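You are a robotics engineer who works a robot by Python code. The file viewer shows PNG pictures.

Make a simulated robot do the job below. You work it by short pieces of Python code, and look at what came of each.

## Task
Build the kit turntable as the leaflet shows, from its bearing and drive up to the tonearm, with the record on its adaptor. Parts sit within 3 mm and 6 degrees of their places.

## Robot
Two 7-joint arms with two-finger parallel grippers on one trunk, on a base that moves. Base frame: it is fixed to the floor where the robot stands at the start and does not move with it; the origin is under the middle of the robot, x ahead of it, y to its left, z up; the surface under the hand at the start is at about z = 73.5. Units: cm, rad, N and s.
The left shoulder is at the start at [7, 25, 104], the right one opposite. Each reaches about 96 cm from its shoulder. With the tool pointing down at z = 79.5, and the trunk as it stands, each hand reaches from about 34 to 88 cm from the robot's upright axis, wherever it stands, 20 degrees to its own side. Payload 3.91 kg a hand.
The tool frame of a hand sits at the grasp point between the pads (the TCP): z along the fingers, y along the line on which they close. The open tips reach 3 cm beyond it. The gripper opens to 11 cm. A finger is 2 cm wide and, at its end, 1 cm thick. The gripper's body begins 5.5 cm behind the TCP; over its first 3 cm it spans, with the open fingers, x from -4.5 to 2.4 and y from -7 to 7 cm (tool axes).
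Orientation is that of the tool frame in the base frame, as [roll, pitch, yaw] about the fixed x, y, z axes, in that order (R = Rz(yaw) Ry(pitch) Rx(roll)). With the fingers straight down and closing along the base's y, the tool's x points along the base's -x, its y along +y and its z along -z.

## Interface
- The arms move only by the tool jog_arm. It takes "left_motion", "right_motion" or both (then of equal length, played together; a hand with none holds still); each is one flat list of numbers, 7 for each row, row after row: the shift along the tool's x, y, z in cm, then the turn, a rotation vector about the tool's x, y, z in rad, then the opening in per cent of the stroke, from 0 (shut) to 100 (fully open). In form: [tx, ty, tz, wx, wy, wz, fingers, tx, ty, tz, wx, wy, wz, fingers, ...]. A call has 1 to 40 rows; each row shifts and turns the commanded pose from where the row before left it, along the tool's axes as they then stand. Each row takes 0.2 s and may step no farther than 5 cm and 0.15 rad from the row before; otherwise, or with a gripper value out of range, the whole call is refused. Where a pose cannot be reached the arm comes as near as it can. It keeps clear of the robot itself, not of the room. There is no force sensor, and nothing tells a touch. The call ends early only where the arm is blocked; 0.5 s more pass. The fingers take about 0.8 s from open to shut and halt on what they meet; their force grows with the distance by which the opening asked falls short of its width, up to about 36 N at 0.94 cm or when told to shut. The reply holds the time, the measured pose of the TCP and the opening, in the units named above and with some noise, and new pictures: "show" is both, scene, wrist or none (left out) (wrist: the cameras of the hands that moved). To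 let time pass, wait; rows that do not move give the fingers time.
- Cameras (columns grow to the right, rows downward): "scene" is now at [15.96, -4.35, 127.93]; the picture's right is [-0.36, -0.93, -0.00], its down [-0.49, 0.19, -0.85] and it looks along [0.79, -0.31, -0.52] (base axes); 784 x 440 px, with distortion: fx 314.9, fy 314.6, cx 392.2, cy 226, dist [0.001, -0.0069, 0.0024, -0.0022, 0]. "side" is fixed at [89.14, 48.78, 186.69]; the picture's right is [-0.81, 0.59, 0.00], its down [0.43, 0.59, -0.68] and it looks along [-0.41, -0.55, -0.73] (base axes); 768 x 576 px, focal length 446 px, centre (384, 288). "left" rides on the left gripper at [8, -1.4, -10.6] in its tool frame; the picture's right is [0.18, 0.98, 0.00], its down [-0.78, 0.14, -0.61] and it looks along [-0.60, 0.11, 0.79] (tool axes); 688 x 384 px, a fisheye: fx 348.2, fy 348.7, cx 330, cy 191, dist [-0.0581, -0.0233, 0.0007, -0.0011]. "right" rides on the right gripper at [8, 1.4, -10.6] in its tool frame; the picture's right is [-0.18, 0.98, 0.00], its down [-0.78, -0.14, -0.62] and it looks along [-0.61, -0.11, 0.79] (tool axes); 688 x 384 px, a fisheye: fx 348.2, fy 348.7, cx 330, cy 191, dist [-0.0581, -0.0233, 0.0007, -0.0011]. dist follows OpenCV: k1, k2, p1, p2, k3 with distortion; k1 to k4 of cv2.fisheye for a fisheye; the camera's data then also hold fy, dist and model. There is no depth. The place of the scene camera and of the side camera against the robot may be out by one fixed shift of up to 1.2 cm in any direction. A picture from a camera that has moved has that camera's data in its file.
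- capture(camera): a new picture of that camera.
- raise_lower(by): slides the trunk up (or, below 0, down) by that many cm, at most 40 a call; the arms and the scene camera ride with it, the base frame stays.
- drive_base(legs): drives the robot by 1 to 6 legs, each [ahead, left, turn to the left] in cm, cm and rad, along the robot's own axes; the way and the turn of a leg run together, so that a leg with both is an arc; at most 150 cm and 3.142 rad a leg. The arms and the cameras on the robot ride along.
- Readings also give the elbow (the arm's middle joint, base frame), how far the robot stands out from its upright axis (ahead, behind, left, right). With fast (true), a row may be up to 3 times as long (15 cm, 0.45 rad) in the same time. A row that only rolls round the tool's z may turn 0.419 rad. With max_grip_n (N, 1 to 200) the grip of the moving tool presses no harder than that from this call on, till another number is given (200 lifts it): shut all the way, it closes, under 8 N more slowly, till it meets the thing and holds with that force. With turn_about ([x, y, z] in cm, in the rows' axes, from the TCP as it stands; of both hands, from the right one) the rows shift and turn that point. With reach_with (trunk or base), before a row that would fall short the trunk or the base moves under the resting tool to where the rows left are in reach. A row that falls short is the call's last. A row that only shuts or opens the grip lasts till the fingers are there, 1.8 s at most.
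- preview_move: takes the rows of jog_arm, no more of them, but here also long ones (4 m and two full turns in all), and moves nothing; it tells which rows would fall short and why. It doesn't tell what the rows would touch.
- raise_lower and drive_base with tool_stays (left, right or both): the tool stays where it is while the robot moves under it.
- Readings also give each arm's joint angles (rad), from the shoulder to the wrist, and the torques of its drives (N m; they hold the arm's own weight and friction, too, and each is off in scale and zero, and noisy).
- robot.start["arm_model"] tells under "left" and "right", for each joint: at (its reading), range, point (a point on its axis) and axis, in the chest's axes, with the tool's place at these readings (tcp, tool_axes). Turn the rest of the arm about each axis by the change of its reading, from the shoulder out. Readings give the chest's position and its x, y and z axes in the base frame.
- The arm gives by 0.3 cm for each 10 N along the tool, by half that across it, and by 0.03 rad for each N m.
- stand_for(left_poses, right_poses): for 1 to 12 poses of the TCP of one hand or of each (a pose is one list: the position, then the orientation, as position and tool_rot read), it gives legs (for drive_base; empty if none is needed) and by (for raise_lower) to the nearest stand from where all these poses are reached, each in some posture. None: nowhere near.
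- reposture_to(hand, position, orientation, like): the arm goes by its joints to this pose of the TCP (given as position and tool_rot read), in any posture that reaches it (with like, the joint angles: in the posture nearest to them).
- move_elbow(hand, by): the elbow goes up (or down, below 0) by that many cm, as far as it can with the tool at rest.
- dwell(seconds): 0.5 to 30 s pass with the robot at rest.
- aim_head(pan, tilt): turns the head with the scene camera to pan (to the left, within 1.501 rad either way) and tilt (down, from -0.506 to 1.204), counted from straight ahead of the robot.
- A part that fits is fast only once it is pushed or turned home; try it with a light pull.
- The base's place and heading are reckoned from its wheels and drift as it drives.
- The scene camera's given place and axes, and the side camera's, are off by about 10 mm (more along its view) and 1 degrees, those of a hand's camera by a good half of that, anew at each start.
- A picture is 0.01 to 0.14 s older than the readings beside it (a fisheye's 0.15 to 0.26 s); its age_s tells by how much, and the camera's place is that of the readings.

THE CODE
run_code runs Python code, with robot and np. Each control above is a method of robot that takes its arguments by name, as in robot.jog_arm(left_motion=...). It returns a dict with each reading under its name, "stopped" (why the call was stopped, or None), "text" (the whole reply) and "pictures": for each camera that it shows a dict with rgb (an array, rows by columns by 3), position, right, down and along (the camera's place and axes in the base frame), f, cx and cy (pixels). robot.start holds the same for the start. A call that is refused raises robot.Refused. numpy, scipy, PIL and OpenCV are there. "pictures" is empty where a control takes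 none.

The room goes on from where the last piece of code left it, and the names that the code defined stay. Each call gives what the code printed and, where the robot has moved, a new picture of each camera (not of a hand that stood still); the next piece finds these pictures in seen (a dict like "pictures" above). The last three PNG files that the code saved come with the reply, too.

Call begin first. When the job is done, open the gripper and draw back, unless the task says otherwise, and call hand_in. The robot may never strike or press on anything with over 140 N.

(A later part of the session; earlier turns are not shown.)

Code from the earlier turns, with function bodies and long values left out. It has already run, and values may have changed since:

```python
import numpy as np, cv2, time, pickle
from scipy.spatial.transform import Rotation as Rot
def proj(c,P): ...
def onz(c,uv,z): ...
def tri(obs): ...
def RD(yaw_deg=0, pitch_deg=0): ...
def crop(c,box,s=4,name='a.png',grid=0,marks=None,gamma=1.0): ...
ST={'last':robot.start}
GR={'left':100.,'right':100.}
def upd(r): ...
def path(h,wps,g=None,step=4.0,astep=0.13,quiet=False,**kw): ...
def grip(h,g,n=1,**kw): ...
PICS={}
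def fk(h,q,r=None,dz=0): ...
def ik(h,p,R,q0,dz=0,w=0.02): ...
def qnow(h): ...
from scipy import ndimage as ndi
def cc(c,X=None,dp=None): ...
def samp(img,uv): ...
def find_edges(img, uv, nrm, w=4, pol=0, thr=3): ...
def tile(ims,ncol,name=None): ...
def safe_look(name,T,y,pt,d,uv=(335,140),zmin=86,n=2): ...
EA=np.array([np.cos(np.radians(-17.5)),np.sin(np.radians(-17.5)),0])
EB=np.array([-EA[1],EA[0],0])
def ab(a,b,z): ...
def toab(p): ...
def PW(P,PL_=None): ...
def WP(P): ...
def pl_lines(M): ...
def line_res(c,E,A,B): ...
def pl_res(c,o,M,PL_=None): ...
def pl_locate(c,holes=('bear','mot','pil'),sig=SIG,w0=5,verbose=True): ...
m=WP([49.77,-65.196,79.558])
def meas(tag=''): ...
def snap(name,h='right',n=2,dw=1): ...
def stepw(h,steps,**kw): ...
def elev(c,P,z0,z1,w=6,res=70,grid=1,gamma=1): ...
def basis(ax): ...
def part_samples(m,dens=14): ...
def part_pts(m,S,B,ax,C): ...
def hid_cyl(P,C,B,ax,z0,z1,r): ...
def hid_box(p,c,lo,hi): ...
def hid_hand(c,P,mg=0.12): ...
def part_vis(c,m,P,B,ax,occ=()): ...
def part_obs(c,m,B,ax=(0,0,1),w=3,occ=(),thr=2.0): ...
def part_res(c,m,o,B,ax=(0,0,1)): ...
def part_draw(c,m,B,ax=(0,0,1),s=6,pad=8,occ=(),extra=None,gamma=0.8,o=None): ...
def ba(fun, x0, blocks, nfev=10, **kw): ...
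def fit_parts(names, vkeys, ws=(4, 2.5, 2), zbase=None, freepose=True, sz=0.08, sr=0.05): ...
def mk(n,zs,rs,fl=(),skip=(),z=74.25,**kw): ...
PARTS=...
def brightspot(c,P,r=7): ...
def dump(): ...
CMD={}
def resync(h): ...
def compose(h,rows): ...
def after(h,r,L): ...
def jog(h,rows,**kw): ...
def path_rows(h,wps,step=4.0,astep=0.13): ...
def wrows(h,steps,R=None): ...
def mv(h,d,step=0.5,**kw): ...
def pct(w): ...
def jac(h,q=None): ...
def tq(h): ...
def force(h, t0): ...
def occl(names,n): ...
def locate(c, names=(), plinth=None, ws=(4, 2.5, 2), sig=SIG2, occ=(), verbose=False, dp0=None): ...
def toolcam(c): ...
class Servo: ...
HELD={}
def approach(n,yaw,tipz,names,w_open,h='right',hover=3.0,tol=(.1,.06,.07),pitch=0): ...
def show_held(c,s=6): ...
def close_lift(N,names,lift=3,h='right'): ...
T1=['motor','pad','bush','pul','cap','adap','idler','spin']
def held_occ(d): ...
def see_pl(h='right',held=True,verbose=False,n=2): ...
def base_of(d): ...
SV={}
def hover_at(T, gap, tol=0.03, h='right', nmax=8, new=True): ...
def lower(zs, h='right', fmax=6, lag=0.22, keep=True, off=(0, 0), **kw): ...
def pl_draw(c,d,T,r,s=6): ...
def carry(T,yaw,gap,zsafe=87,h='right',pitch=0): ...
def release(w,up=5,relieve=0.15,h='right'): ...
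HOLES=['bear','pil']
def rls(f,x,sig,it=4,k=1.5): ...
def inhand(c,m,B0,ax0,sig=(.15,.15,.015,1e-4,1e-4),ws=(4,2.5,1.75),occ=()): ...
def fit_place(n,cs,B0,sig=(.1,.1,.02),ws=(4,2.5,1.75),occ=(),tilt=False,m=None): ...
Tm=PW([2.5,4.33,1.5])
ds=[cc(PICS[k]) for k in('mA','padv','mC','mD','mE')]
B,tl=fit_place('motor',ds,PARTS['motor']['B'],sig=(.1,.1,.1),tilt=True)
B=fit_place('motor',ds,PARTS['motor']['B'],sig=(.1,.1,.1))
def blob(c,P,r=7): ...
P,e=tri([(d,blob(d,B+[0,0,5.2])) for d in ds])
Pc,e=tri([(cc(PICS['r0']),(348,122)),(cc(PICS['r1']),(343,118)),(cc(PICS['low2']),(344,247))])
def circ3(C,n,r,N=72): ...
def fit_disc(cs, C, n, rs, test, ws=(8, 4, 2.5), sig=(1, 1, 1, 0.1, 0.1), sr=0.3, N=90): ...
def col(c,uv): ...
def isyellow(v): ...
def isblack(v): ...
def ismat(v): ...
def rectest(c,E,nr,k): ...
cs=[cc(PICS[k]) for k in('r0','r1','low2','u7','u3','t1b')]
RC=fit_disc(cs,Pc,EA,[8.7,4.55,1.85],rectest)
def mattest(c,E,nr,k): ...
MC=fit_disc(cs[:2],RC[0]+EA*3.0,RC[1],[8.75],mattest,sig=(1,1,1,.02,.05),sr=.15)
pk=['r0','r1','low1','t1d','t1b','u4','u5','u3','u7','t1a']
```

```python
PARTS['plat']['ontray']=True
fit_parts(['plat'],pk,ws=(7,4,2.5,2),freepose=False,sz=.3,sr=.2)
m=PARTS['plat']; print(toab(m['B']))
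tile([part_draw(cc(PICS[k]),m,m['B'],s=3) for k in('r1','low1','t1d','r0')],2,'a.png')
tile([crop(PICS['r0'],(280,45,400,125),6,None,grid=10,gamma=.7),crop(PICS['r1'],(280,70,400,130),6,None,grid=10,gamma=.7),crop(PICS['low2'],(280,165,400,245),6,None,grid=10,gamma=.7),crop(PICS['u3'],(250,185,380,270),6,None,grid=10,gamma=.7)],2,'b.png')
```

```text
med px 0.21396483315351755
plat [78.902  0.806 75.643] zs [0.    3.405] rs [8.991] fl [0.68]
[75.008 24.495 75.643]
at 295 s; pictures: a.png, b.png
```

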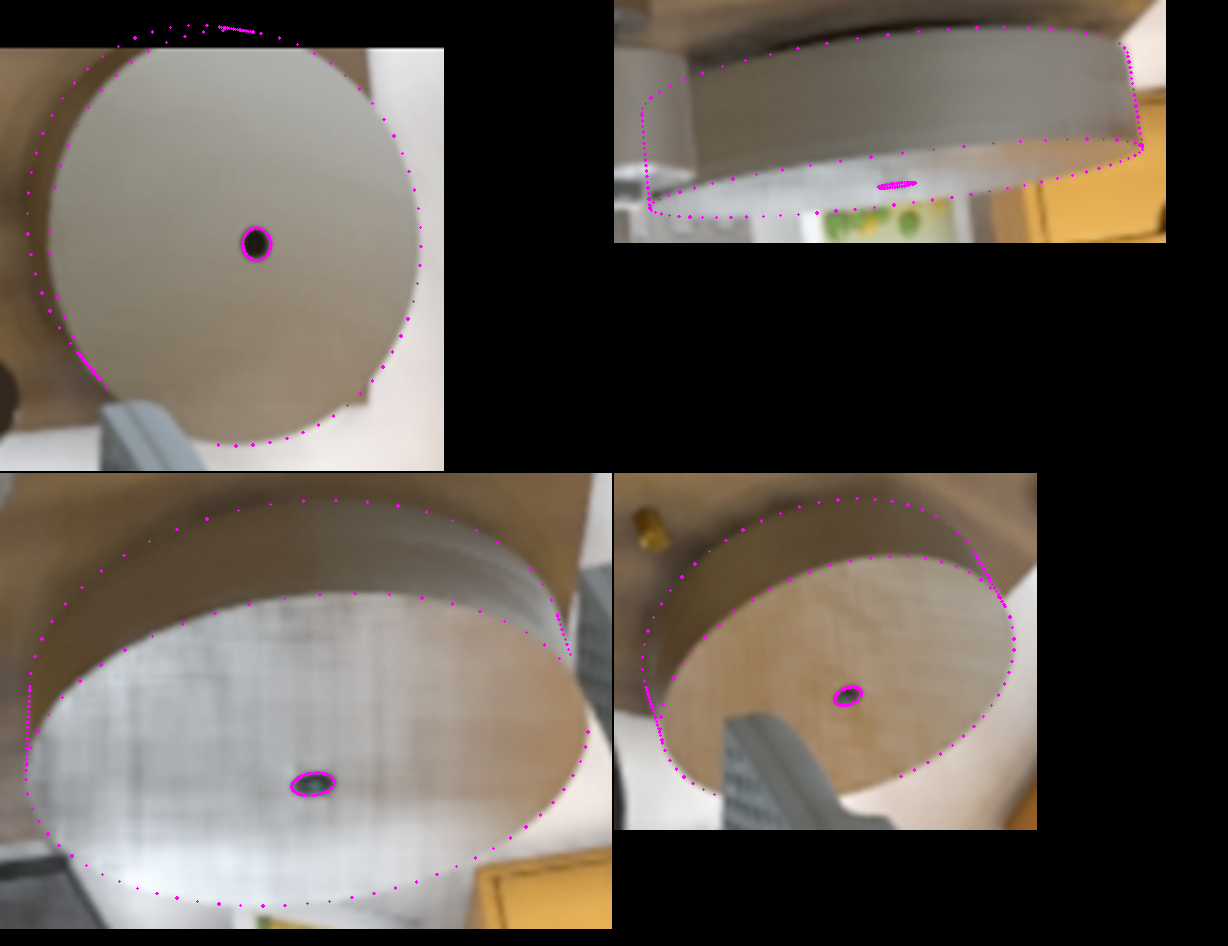

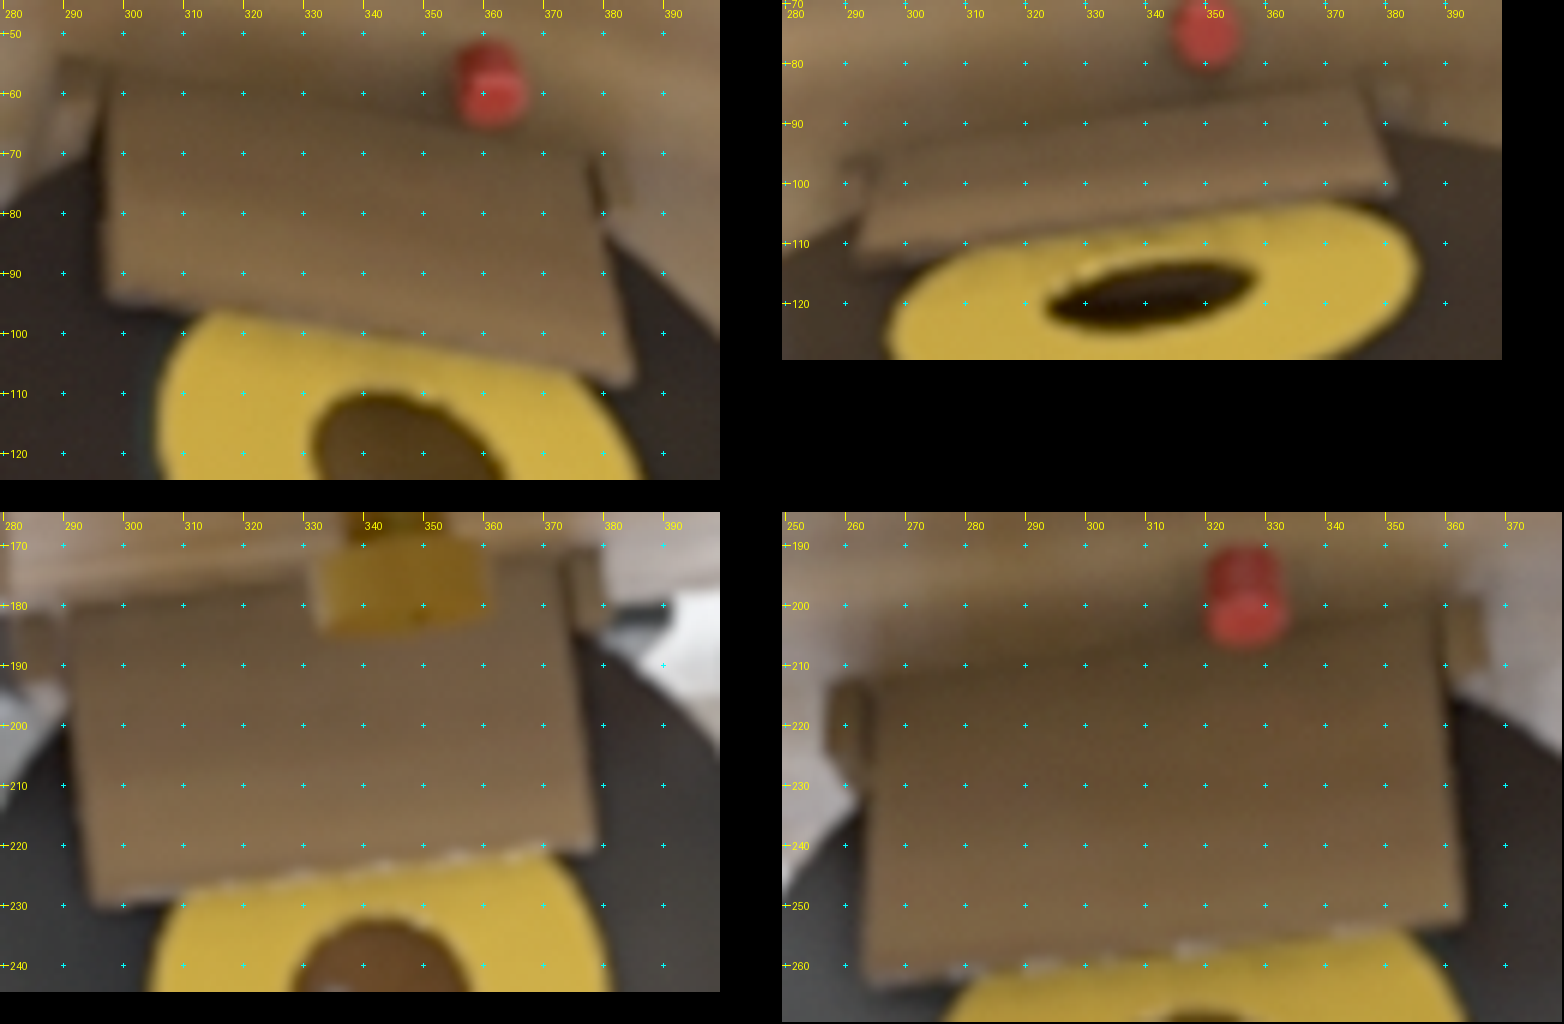

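```python
g=lambda k:cc(PICS[k])
for o in ([(g('r1'),(292,111)),(g('r0'),(297,93)),(g('low2'),(295,229.5)),(g('u3'),(263,262))],[(g('r1'),(382,99.5)),(g('r0'),(385,107)),(g('low2'),(379,220.5)),(g('u3'),(363,251))]):
    P,e=tri(o); print(toab(P),e)
print(toab(onz(g('r1'),(297,93.5),74.32)),toab(onz(g('r1'),(376,83),74.32)),toab(onz(g('u3'),(264,212),74.32)))
def boxpts(lo,hi,st=.5):
    ax=[np.linspace(l,h,max(2,int(np.ceil((h-l)/st))+1)) for l,h in zip(lo,hi)]
    G=np.stack(np.meshgrid(*ax,indexing='ij'),-1).reshape(-1,3); on=((G==lo)|(G==hi)).any(1); return G[on]
def handpts(w,h='right'):
    o=w/2; P=[]
    for s in(-1,1):
        for th,z0,z1 in((1.05,1,3.04),(1.55,-5.5,1)):
            y=sorted((s*o,s*(o+th))); P.append(boxpts((-1,y[0],z0),(1,y[1],z1),.4))
    P.append(boxpts((-4.5,-7,-13),(2.4,7,-5.5),.8)); cy=1.4 if h=='right' else -1.4
    P.append(boxpts((2.4,cy-2.6,-14.5),(11,cy+2.6,-8),1.0))
    a=np.linspace(0,6.28,30); P+= [np.c_[r*np.cos(a),r*np.sin(a),0*a+z] for z,r in((-13,5.2),(-15,5.2),(-17,6),(-19,6.5),(-22,6.5))]
    return np.vstack(P)
def d_cyl(P,B,ax,z0,z1,r):
    ax=np.array(ax,float); v=P-B; z=v@ax; rr=np.linalg.norm(v-z[:,None]*ax,axis=1); a=rr-r; b=np.maximum(z0-z,z-z1)
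    return np.where((a>0)&(b>0),np.hypot(a,b),np.maximum(a,b))
def d_box(P,lo,hi):
    d=np.maximum(np.array(lo)-P,P-np.array(hi)); return np.where((d>0).any(1),np.linalg.norm(np.maximum(d,0),axis=1),d.max(1))
def clear(p,R,w,skip=()):
    P=p+handpts(w)@R.T; A=np.c_[P@EA,P@EB,P[:,2]]; out={}
    out['rec']=d_cyl(P,RC[0],RC[1],0,.3,8.72).min(); out['rack']=d_box(A,(77.7,-1.9,74),(83.5,10.2,80.4)).min(); out['tray']=P[:,2].min()-74.32
    for n in T1+['plat']:
        if n in skip: continue
        m=PARTS[n]; out[n]=min(d_cyl(P,m['B'],(0,0,1),m['zs'][i],m['zs'][i+1],r).min() for i,r in enumerate(m['rs']))
    return out
for n,tz,w in(('pul',.5,1.9),('cap',.55,2.2)):
    for pitch in((0,5,10,15) if n=='pul' else (15,20,25,30)):
        s=''
        for yaw in(-35,-25,-17.5,-10,0,15,30):
            R=RD(yaw,pitch); G=PARTS[n]['B']+[0,0,tz]-R[:,2]*3.04; o=clear(G,R,w,(n,)); o.pop('tray'); k=min(o,key=o.get); s+=' %6.1f:%s %.2f |'%(yaw,k,o[k])
        print(n,pitch,s)
```

```text
[77.8   -1.293 80.266] [1.1, 1.5, 0.3, 0.2]
[77.78   8.743 80.295] [0.4, 0.3, 0.6, 0.7]
[77.535 -1.234 74.32 ] [77.629  8.79  74.32 ] [77.691 -1.441 74.32 ]
pul 0   -35.0:plat -0.13 |  -25.0:plat -0.09 |  -17.5:plat -0.20 |  -10.0:plat -0.26 |    0.0:plat -0.23 |   15.0:rec -0.07 |   30.0:rec -0.03 |
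pul 5   -35.0:plat -0.13 |  -25.0:plat -0.09 |  -17.5:plat -0.17 |  -10.0:plat -0.20 |    0.0:plat -0.14 |   15.0:rec -0.14 |   30.0:rec -0.13 |
pul 10   -35.0:plat -0.13 |  -25.0:plat -0.09 |  -17.5:plat -0.14 |  -10.0:plat -0.13 |    0.0:plat -0.04 |   15.0:rec -0.13 |   30.0:rec -0.14 |
pul 15   -35.0:plat -0.13 |  -25.0:plat -0.09 |  -17.5:plat -0.10 |  -10.0:plat -0.07 |    0.0:plat 0.07 |   15.0:rec 0.02 |   30.0:rec -0.13 |
cap 15   -35.0:rec -0.14 |  -25.0:rec -0.11 |  -17.5:rec 0.29 |  -10.0:rec -0.11 |    0.0:rec -0.15 |   15.0:rack -0.17 |   30.0:rack -0.45 |
cap 20   -35.0:rec -0.12 |  -25.0:rec 0.23 |  -17.5:rack 0.86 |  -10.0:rec 0.22 |    0.0:rec -0.12 |   15.0:rec -0.15 |   30.0:rack -0.42 |
cap 25   -35.0:rec -0.11 |  -25.0:rack 0.62 |  -17.5:rack 0.90 |  -10.0:rack 0.62 |    0.0:rec -0.12 |   15.0:rec -0.14 |   30.0:rack -0.40 |
cap 30   -35.0:rack 0.33 |  -25.0:rack 0.66 |  -17.5:rack 0.94 |  -10.0:rack 0.66 |    0.0:rack 0.33 |   15.0:rec -0.14 |   30.0:rack -0.37 |
at 295 s; pictures: none, as the robot has not moved
```

```python
n='pul'
for w in (1.7,):
  for pitch in(10,20,25,30,35):
    s=''
    for yaw in(-60,-45,-30,-15,0,10,20,30,40,50,61):
        R=RD(yaw,pitch); G=PARTS[n]['B']+[0,0,.3+np.sin(np.radians(pitch))]-R[:,2]*3.04; o=clear(G,R,w,(n,)); o.pop('tray'); k=min(o,key=o.get); s+=' %d:%s %.2f |'%(yaw,k,o[k])
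    print(pitch,s)
```

```text
10  -60:plat -0.48 | -45:plat -0.28 | -30:plat 0.03 | -15:plat -0.05 | 0:plat 0.05 | 10:rec -0.14 | 20:rec -0.14 | 30:rec -0.14 | 40:rec -0.13 | 50:rec -0.14 | 61:rec -0.10 |
20  -60:plat -0.75 | -45:plat -0.38 | -30:spin -0.29 | -15:plat 0.05 | 0:plat 0.26 | 10:plat 0.46 | 20:rec 0.29 | 30:rec -0.10 | 40:rec -0.13 | 50:rec -0.15 | 61:rec -0.15 |
25  -60:plat -0.88 | -45:plat -0.40 | -30:spin -0.01 | -15:plat 0.11 | 0:plat 0.38 | 10:plat 0.45 | 20:plat 0.58 | 30:rec 0.11 | 40:rec -0.10 | 50:rec -0.15 | 61:rec -0.15 |
30  -60:plat -1.00 | -45:plat -0.41 | -30:spin -0.67 | -15:spin -0.19 | 0:plat 0.36 | 10:plat 0.43 | 20:plat 0.57 | 30:rec 0.68 | 40:rec -0.11 | 50:rec -0.15 | 61:rec -0.15 |
35  -60:plat -1.09 | -45:spin -0.76 | -30:spin -1.15 | -15:spin -0.77 | 0:plat 0.38 | 10:plat 0.46 | 20:plat 0.61 | 30:plat 0.82 | 40:rec 0.34 | 50:rec -0.12 | 61:rec -0.15 |
at 295 s; pictures: none, as the robot has not moved
```

```python
R=RD(10,22); G=PARTS['pul']['B']+[0,0,.65]-R[:,2]*3.04
for dz in(0,.5,1,2,3,5,8,12): print(dz,{k:round(float(v),2) for k,v in clear(G+[0,0,dz],R,1.75,('pul',)).items() if v<3})
q,e=ik('right',G,R,qnow('right')); print(q,e,fk('right',q)[2].round(0))
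GR['right']=pct(1.75)
path('right',[(G+[-4,0,24],RD(0,15)),(G+[0,0,10],R)],step=3)
print(ST['last']['right_elbow'],qnow('right'))
c=snap(None); d=locate(c,T1+['plat'],verbose=True); print(d['tp_']-G)
```

```text
0 {'rec': 1.49, 'tray': 0.24, 'plat': 0.45}
0.5 {'rec': 1.49, 'tray': 0.74, 'plat': 0.37}
1 {'rec': 1.5, 'tray': 1.24, 'plat': 0.37}
2 {'rec': 1.5, 'tray': 2.24, 'plat': 0.37}
3 {'rec': 1.51, 'plat': 0.37}
5 {'rec': 1.52, 'plat': 1.27}
8 {'rec': 2.06}
12 {}
[ 1.249  0.416 -1.555  1.347  1.013 -1.13   0.868] 1.7211804873600635e-05 [[  7. -17. 114.]
 [  7. -25. 114.]
 [ 18. -30. 111.]
 [ 43. -39. 102.]
 [ 51. -31. 100.]
 [ 65. -11.  95.]
 [ 67. -10.  90.]]
right at [72.16 -9.19 87.54] err [-0.097  0.201 -0.216] deg [ 0.07 -0.22  0.25] open 7.72
[43.04, -40.49, 106.81] [ 1.363  0.452 -1.484  1.459  1.089 -1.285  0.873]
  locate dp [-0.053 -0.041  0.173] [ 0.09 -0.03 -0.  ] med 0.39 [51, 53, 80, 136] []
[-0.13   0.141  9.976]
at 298 s; pictures: scene, right, side
```

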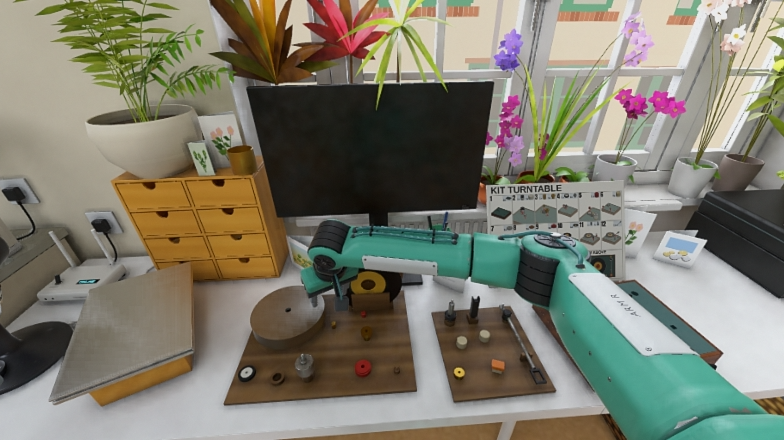

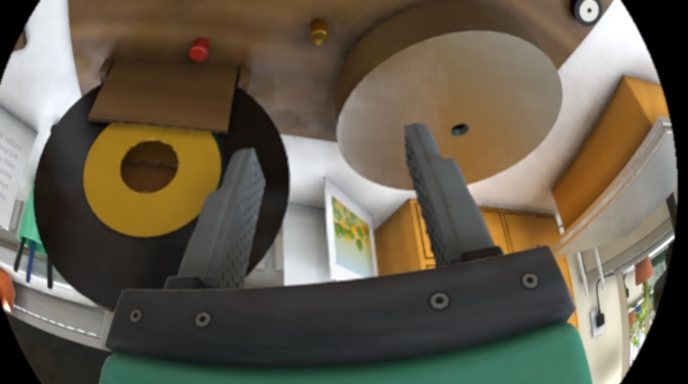

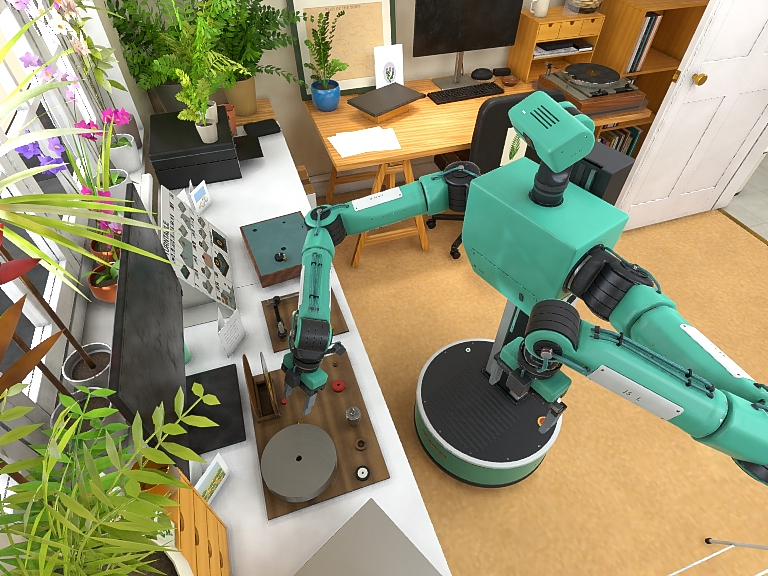

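```python
def setopen(w,h='right'):
    for i in range(3):
        r=grip(h,pct(w),max_grip_n=200); upd(robot.dwell(seconds=.5))
        if abs(ST['last'][h+'_opening']-w)<0.12: return True
    print('opening not reached',ST['last'][h+'_opening']); return False
def approach(n,yaw,tipz,names,w_open,h='right',hover=3.0,tol=(.1,.06,.07),pitch=0,off=(0,0,0),mids=(0.4,)):
    m=PARTS[n]; R=RD(yaw,pitch); G=m['B']+[0,0,tipz]-R[:,2]*3.04+off
    assert setopen(w_open,h)
    path(h,[(G+[0,0,hover],R)],quiet=True,step=2); sv=Servo(h)
    c=snap(None,h); d=locate(c,names,verbose=True); sv.see(d['tp_']); Y=RD(yaw); print('hover err',Y.T@(d['tp_']-G-[0,0,hover]))
    for i in range(len(mids)+5):
        z=mids[i] if i<len(mids) else 0
        sv.to(G+[0,0,z],0.6); c=snap(None,h); d=locate(c,names); sv.see(d['tp_']); e=Y.T@(d['tp_']-G-[0,0,z]); print('  z',z,'err',e,'rot',np.degrees(Rot.from_matrix(d['tR_']@R.T).as_rotvec()).round(2))
        if z==0 and (np.abs(e)<tol).all(): break
    HELD.update(n=n,B=d['tR_'].T@(m['B']-d['tp_']),ax=d['tR_'].T@np.array([0,0,1.]),pre=c); HELD['B0']=HELD['B'].copy()
    return c
c=approach('pul',10,.65,T1+['plat'],1.75,hover=5.5,pitch=22,mids=(3.5,1.5,0.4))
show_held(c).save('a.png'); print(HELD['B'],HELD['ax'])
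```

```text
right opening 1.79 at [72.27 -9.24 87.89]
  locate dp [-0.013  0.064 -0.051] [ 0.11 -0.02  0.03] med 0.42 [54, 51, 53, 61, 132] []
hover err [ 0.18  -0.044 -0.193]
  z 3.5 err [-0.161 -0.026  0.015] rot [-0.07 -0.01  0.26]
  z 1.5 err [ 0.044 -0.115 -0.031] rot [-0.17  0.01  0.22]
  z 0.4 err [-0.001 -0.107 -0.06 ] rot [-0.16  0.05  0.22]
  z 0 err [-0.019 -0.002 -0.056] rot [-0.16  0.03  0.22]
[0.278 0.007 3.688] [-0.374 -0.003 -0.928]
at 309 s; pictures: scene, right, side, a.png
```

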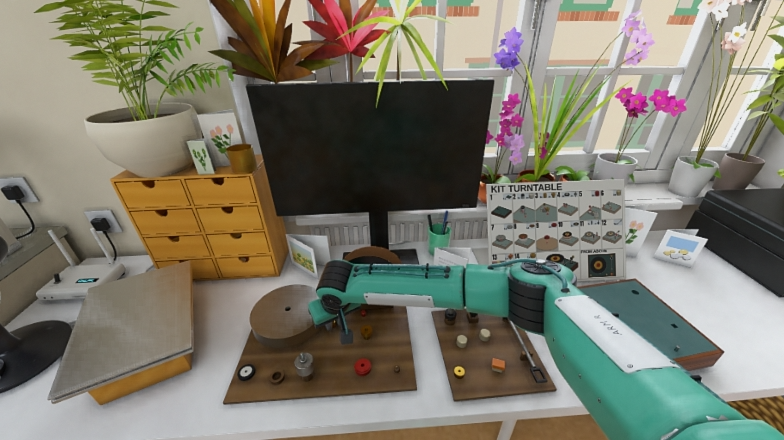

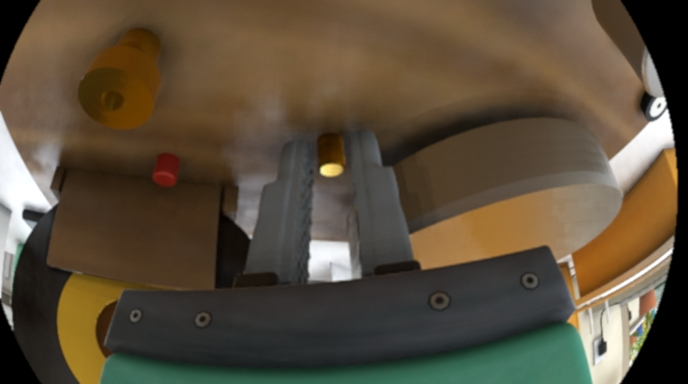

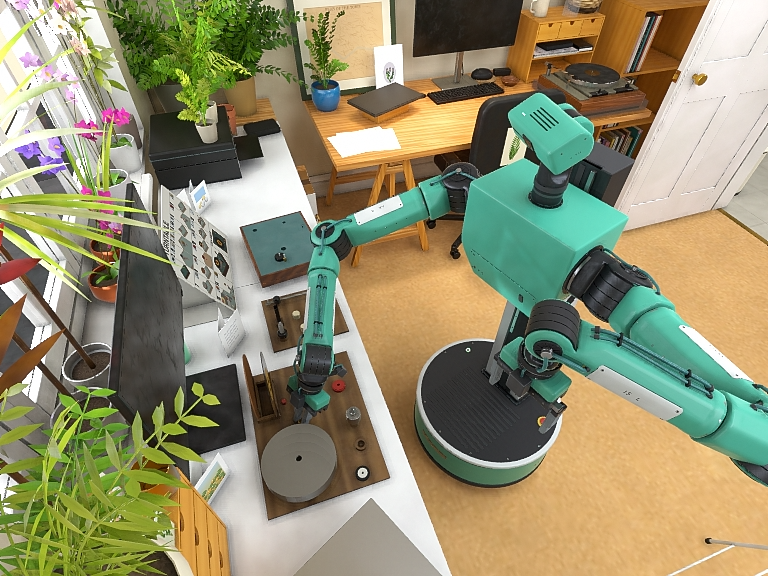

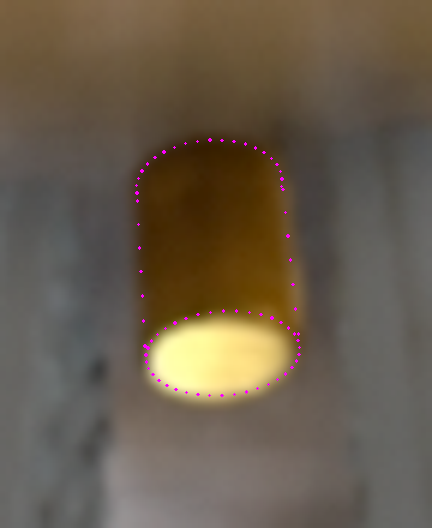

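```python
im=close_lift(10,T1,lift=5); T1.remove('pul')
mv('right',(0,0,6),1.5); path('right',[(CMD['right'][0]+[-8,0,2],None)],step=2,quiet=True)
T=PW([2.56,4.40,2.25])
q,e=ik('right',T+[0,0,4],RD(90,22),qnow('right')); print(q,e)
carry(T,90,3.0,pitch=22)
c,d=see_pl(verbose=True); print(base_of(d)-T, inhand(c,PARTS['pul'],HELD['B'],HELD['ax']),ST['last']['right_elbow'])
im.append(pl_draw(c,d,T,.17,6)); tile(im,3,'a.png')
```

```text
right opening 1.13 at [72.34 -9.39 77.74]
before [0.278 0.007 3.688] closed [0.253 0.005 3.686] [-0.374 -0.003 -0.928] 0.45 open 1.13
lifted [0.265 0.009 3.685] [-0.374 -0.003 -0.928] 0.47 open 1.13
[ 1.151  1.416 -1.351  1.245  1.957 -1.447 -1.813] 6.77309164302283e-05
right at [ 49.78 -66.14  88.44] err [-0.074  0.119  0.027] deg [-0.11 -0.03 -0.25] open 1.13
  locate dp [-0.033 -0.059  0.018] [ 0.12 -0.03  0.04] med 0.54 [37, 28, 99] [('bear', 16), ('f', 18), ('l', 29), ('b', 16)]
[0.011 0.001 2.966] (array([0.291, 0.033, 3.683]), array([-0.374, -0.003, -0.928]), 0.575243985985545) [14.21, -64.4, 111.83]
at 323 s; pictures: scene, right, side, a.png
```

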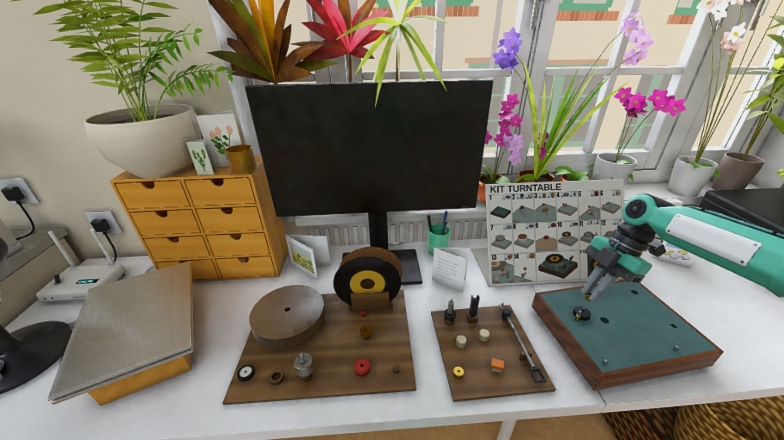

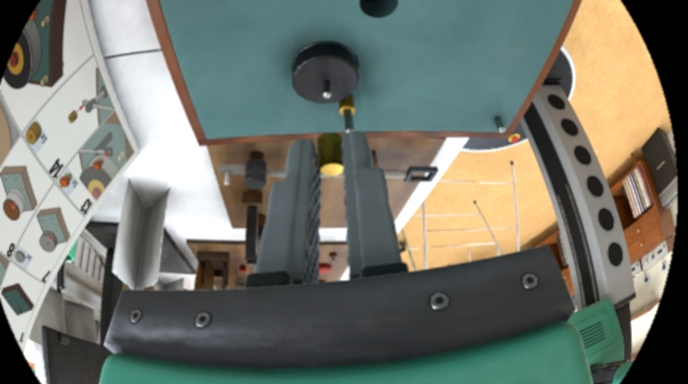

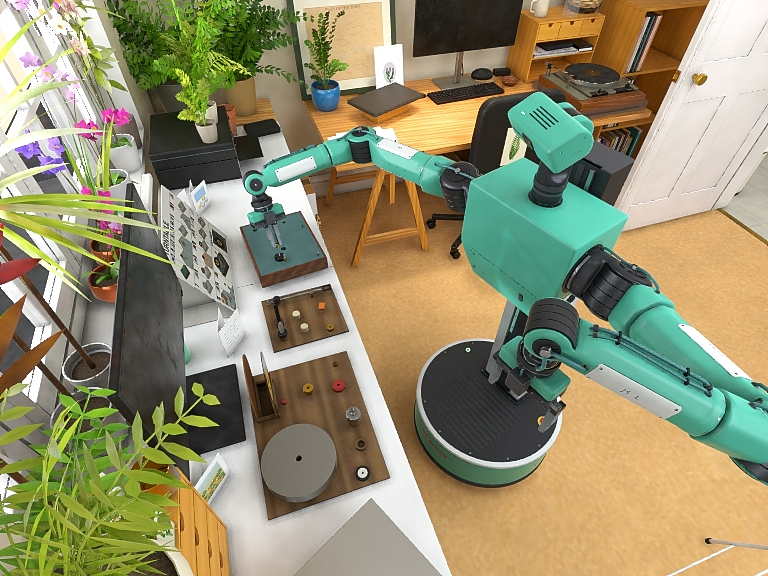

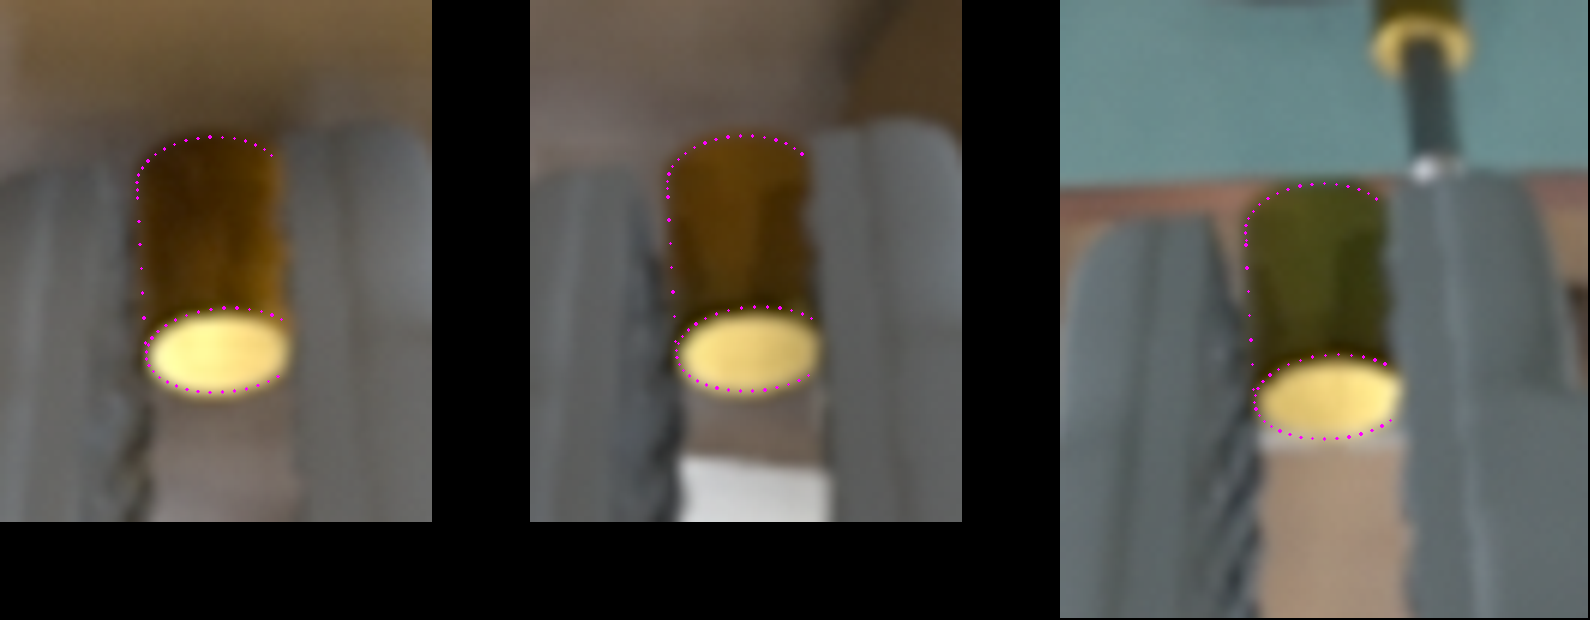

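```python
HELD['B']=np.array([0.27,0.012,3.686])
c,d=hover_at(T,0.25,tol=0.03); im=[pl_draw(c,d,T,.17,6)]
ok=lower([-0.1,-0.35,-0.65,-0.9,-1.1,-1.25]); im.append(pl_draw(SV['c'],SV['d'],T,.17,6)); tile(im,2,'a.png')
```

```text
locate dp [-0.06  -0.072  0.03 ] [ 0.18 -0.08  0.  ] med 0.59 [37, 28, 100] [('bear', 16), ('f', 18), ('l', 30), ('b', 16)]
  base-target [-0.015 -0.024  2.985] tilt [ 0.04 -0.12]
  base-target [ 0.046 -0.069  0.57 ] tilt [ 0.07 -0.1 ]
  base-target [ 0.087 -0.009  0.225] tilt [ 0.08 -0.08]
  base-target [ 0.076 -0.014  0.228] tilt [ 0.06 -0.07]
  base-target [-0.06  -0.022  0.156] tilt [ 0.07 -0.08]
  base-target [-0.067 -0.073  0.216] tilt [ 0.04 -0.09]
  base-target [-0.069 -0.074  0.215] tilt [ 0.03 -0.1 ]
  base-target [-0.069 -0.068  0.214] tilt [ 0.04 -0.09]
  base-target [0.003 0.027 0.221] tilt [ 0.05 -0.08]
  aim -0.10 base [ 0.02   0.04  -0.053] F [-0.  -0.1  0.8] slip [ 0.03  0.02 -0.03]
  aim -0.35 base [-0.024 -0.019 -0.34 ] F [ 0.1 -0.   0.3] slip [ 0.03  0.02 -0.02]
  aim -0.65 base [ 0.006  0.01  -0.66 ] F [-0.1 -0.2  0.6] slip [ 0.    0.02 -0.01]
  aim -0.90 base [ 0.027  0.01  -0.857] F [-0.  -0.1  0.4] slip [-0.01  0.02  0.01]
  aim -1.10 base [-0.045  0.015 -0.928] F [-0.7 -0.2 -3.5] slip [-0.02  0.02  0.01]
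  aim -1.25 base [-0.043  0.008 -0.926] F [ 0.1 -0.9 -5.1] slip [-0.01  0.02  0.  ]
  held up
at 339 s; pictures: scene, right, side, a.png
```

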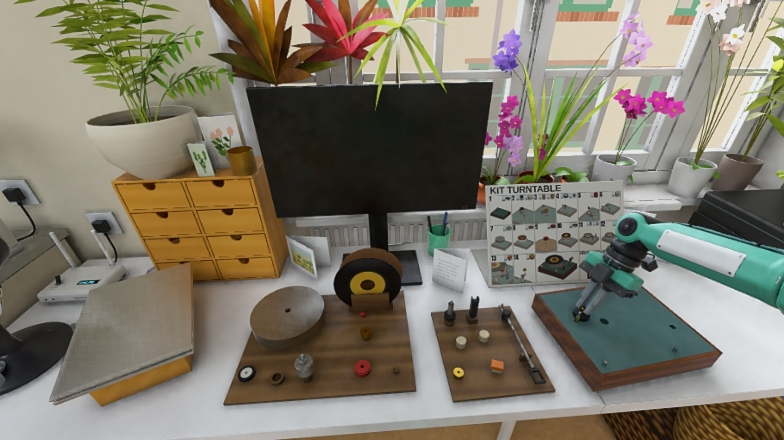

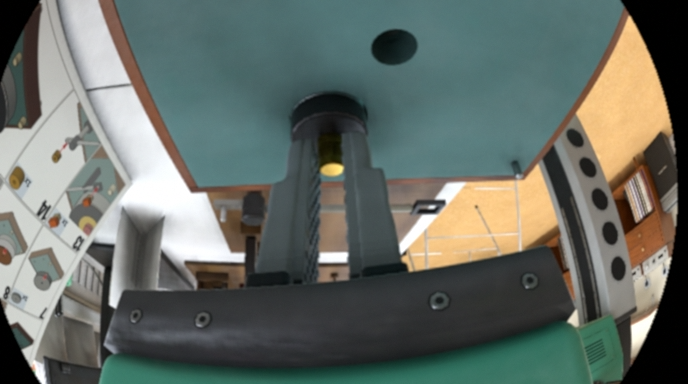

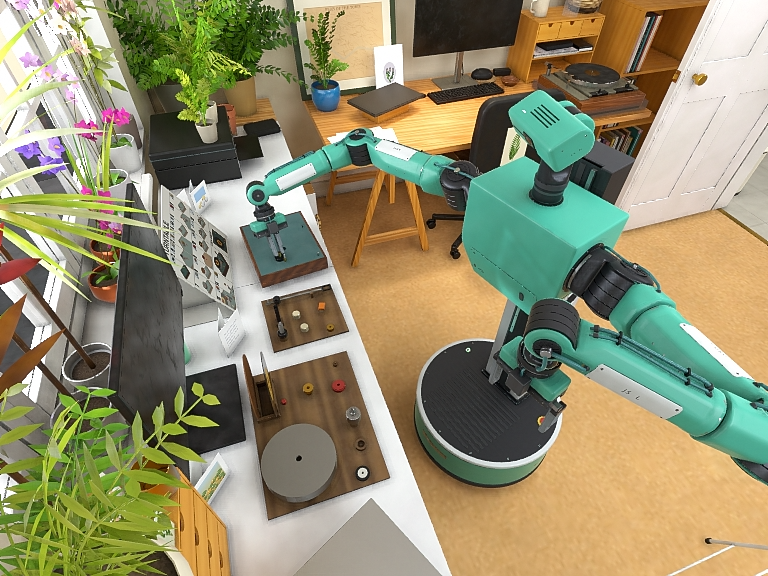

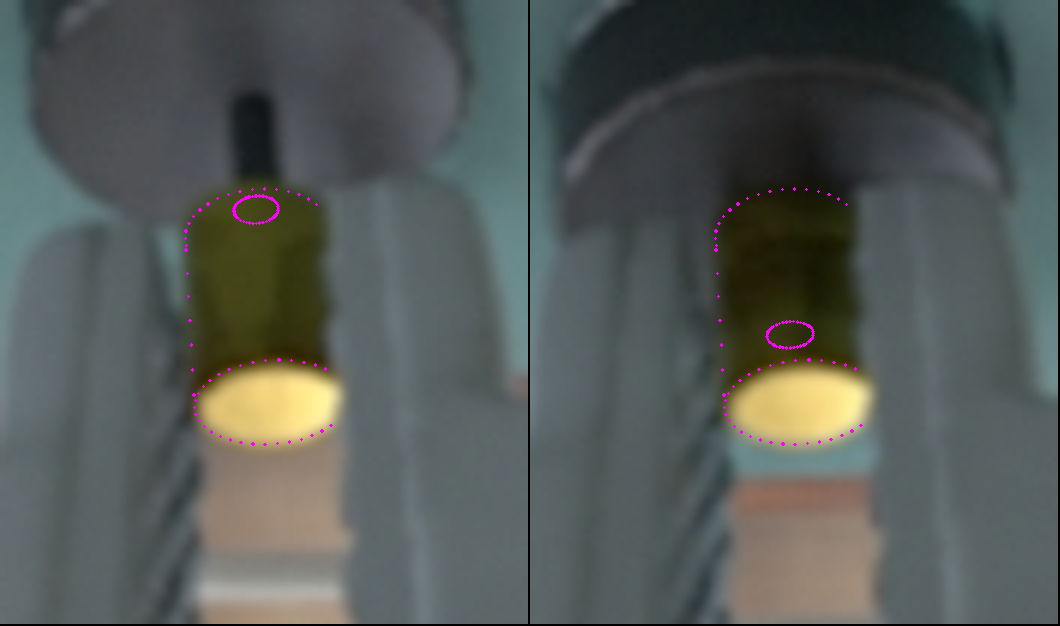

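```python
Bp=base_of(SV['d']); release(2.0,5,relieve=0.25)
c,d=see_pl(held=False,verbose=True); PICS['pA']=c
PARTS['pul']['B']=fit_place('pul',[d],Bp); print(WP(PARTS['pul']['B']))
im=[part_draw(d,PARTS['pul'],PARTS['pul']['B'],pad=25)]
path('right',[((49.8,-66,93),None),((62,-20,90),RD(-17))],step=3.5)
c=approach('bush',-17,1.93,T1+['plat'],4.3); im.append(show_held(c)); print(HELD['B'])
im+=close_lift(15,T1); T1.remove('bush'); tile(im,4,'a.png')
```

```text
right opening 2.05 at [ 49.67 -66.15  84.55]
  locate dp [-0.022  0.057 -0.069] [-0.1   0.04  0.03] med 0.43 [49, 28, 82] [('f', 17), ('l', 38), ('b', 15)]
[2.521 4.38  1.327]
right at [ 61.97 -20.09  89.75] err [-0.03 -0.09 -0.25] deg [0.   0.12 0.18] open 2.05
right opening 4.34 at [ 61.96 -20.12  89.77]
  locate dp [ 0.003 -0.056 -0.022] [-0.09  0.01 -0.03] med 0.34 [122, 54, 75] []
hover err [-0.036  0.062 -0.182]
  z 0.4 err [ 0.049 -0.113  0.017] rot [-0.08  0.24  0.18]
  z 0 err [-0.006 -0.018  0.084] rot [-0.02  0.17  0.21]
  z 0 err [-0.014 -0.022  0.085] rot [-0.02  0.23  0.21]
  z 0 err [-0.01  -0.024  0.08 ] rot [-0.05  0.18  0.18]
  z 0 err [-0.073 -0.042 -0.026] rot [-0.05  0.16  0.16]
[0.061 0.05  4.997]
right opening 2.68 at [ 66.97 -16.02  79.51]
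before [0.061 0.05  4.997] closed [0.039 0.017 4.992] [ 0.002 -0.002 -1.   ] 0.16 open 2.68
lifted [0.033 0.023 4.991] [ 0.002 -0.002 -1.   ] 0.15 open 2.68
at 360 s; pictures: scene, right, side
```

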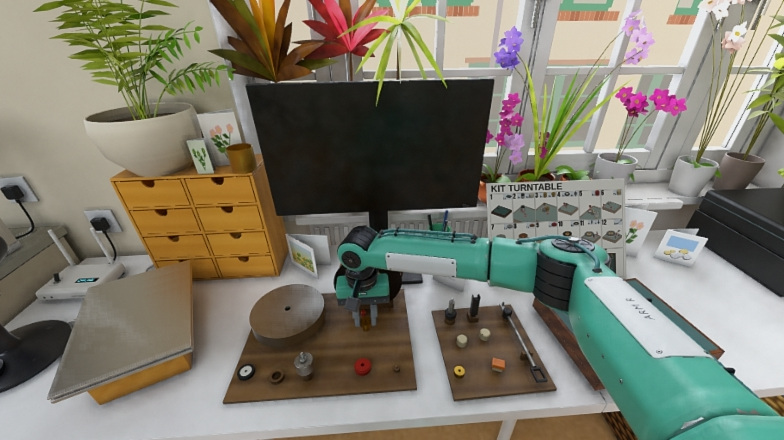

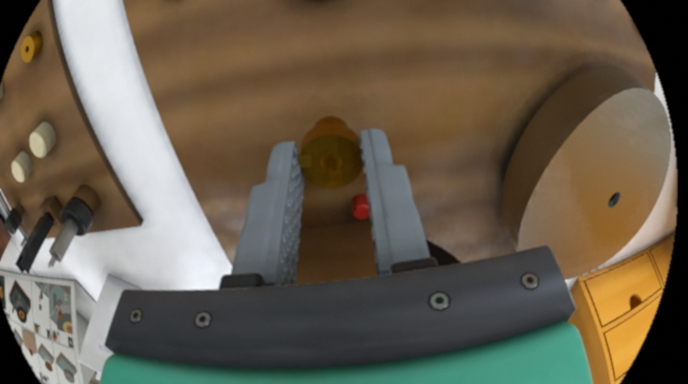

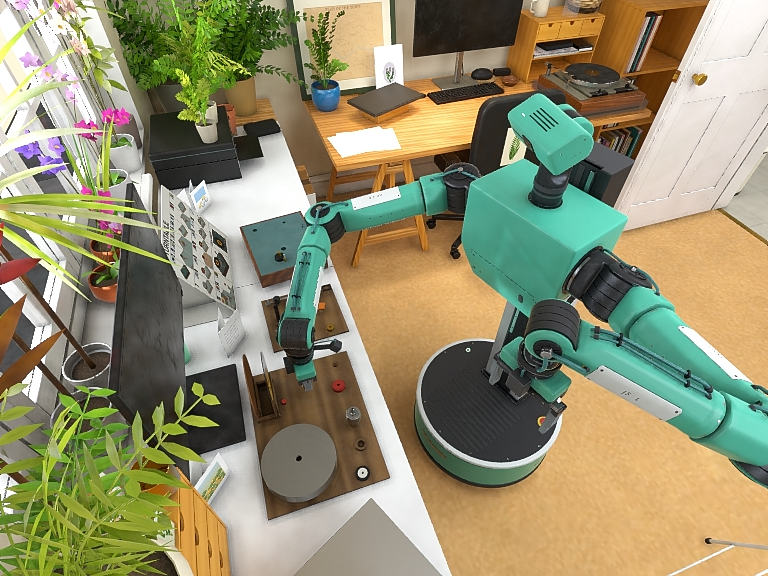

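```python
tile([i.resize((i.size[0]*2//3,i.size[1]*2//3)) for i in im],2,'b.png')
T=PW([0,0,0])
carry(T,49,3.5)
c,d=see_pl(verbose=True); print(base_of(d)-T); B,ax,e=inhand(c,PARTS['bush'],HELD['B'],HELD['ax']); print(B,e); HELD['B']=(HELD['B']+B)/2
c,d=hover_at(T,0.3,tol=0.035); im=[pl_draw(c,d,T,.92,4)]
ok=lower([-0.1,-0.4,-0.9,-1.4,-1.65,-1.85,-2.0]); im.append(pl_draw(SV['c'],SV['d'],T,.92,4)); tile(im,2,'a.png')
```

```text
right at [ 46.39 -68.96  88.17] err [-0.142 -0.015  0.032] deg [ 0.06 -0.1   0.08] open 2.68
  locate dp [ 0.037 -0.047  0.079] [ 0.06 -0.01 -0.07] med 0.34 [27, 40] [('bear', 25), ('pil', 32), ('f', 13), ('l', 29), ('b', 29), ('r', 6)]
[-0.155  0.019  3.562]
[0.028 0.017 4.986] 0.22027891442170822
  locate dp [ 0.034 -0.061  0.065] [ 0.09 -0.01 -0.06] med 0.33 [27, 39] [('bear', 25), ('pil', 32), ('f', 13), ('l', 30), ('b', 29), ('r', 6)]
  base-target [-0.154  0.018  3.55 ] tilt [-0.14 -0.32]
  base-target [-0.01   0.028  0.656] tilt [-0.1  -0.32]
  base-target [0.017 0.053 0.318] tilt [-0.15 -0.3 ]
  base-target [0.016 0.049 0.316] tilt [-0.15 -0.29]
  base-target [ 0.013 -0.014  0.246] tilt [-0.15 -0.37]
  aim -0.10 base [ 0.028  0.012 -0.152] F [0.3 0.3 0.8] slip [ 0.03  0.01 -0.05]
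  aim -0.40 base [ 0.024 -0.048 -0.398] F [ 0.1 -0.3  0.5] slip [ 0.01  0.   -0.02]
  aim -0.90 base [ 0.031 -0.014 -0.881] F [-0.2 -0.1  0.9] slip [ 0.01 -0.   -0.01]
  aim -1.40 base [ 0.023 -0.031 -1.453] F [ 0.1 -0.1  0.2] slip [ 0. -0. -0.]
  aim -1.65 base [-0.071 -0.037 -1.624] F [-0.2 -0.1  0.3] slip [-0.01 -0.01  0.02]
  aim -1.85 base [-0.029  0.05  -1.657] F [ 0.9  1.1 -4.5] slip [-0.01 -0.    0.01]
  aim -2.00 base [-0.027  0.046 -1.656] F [ 1.6  1.4 -7.5] slip [-0. -0.  0.]
  held up
at 381 s; pictures: scene, right, side, b.png, a.png
```

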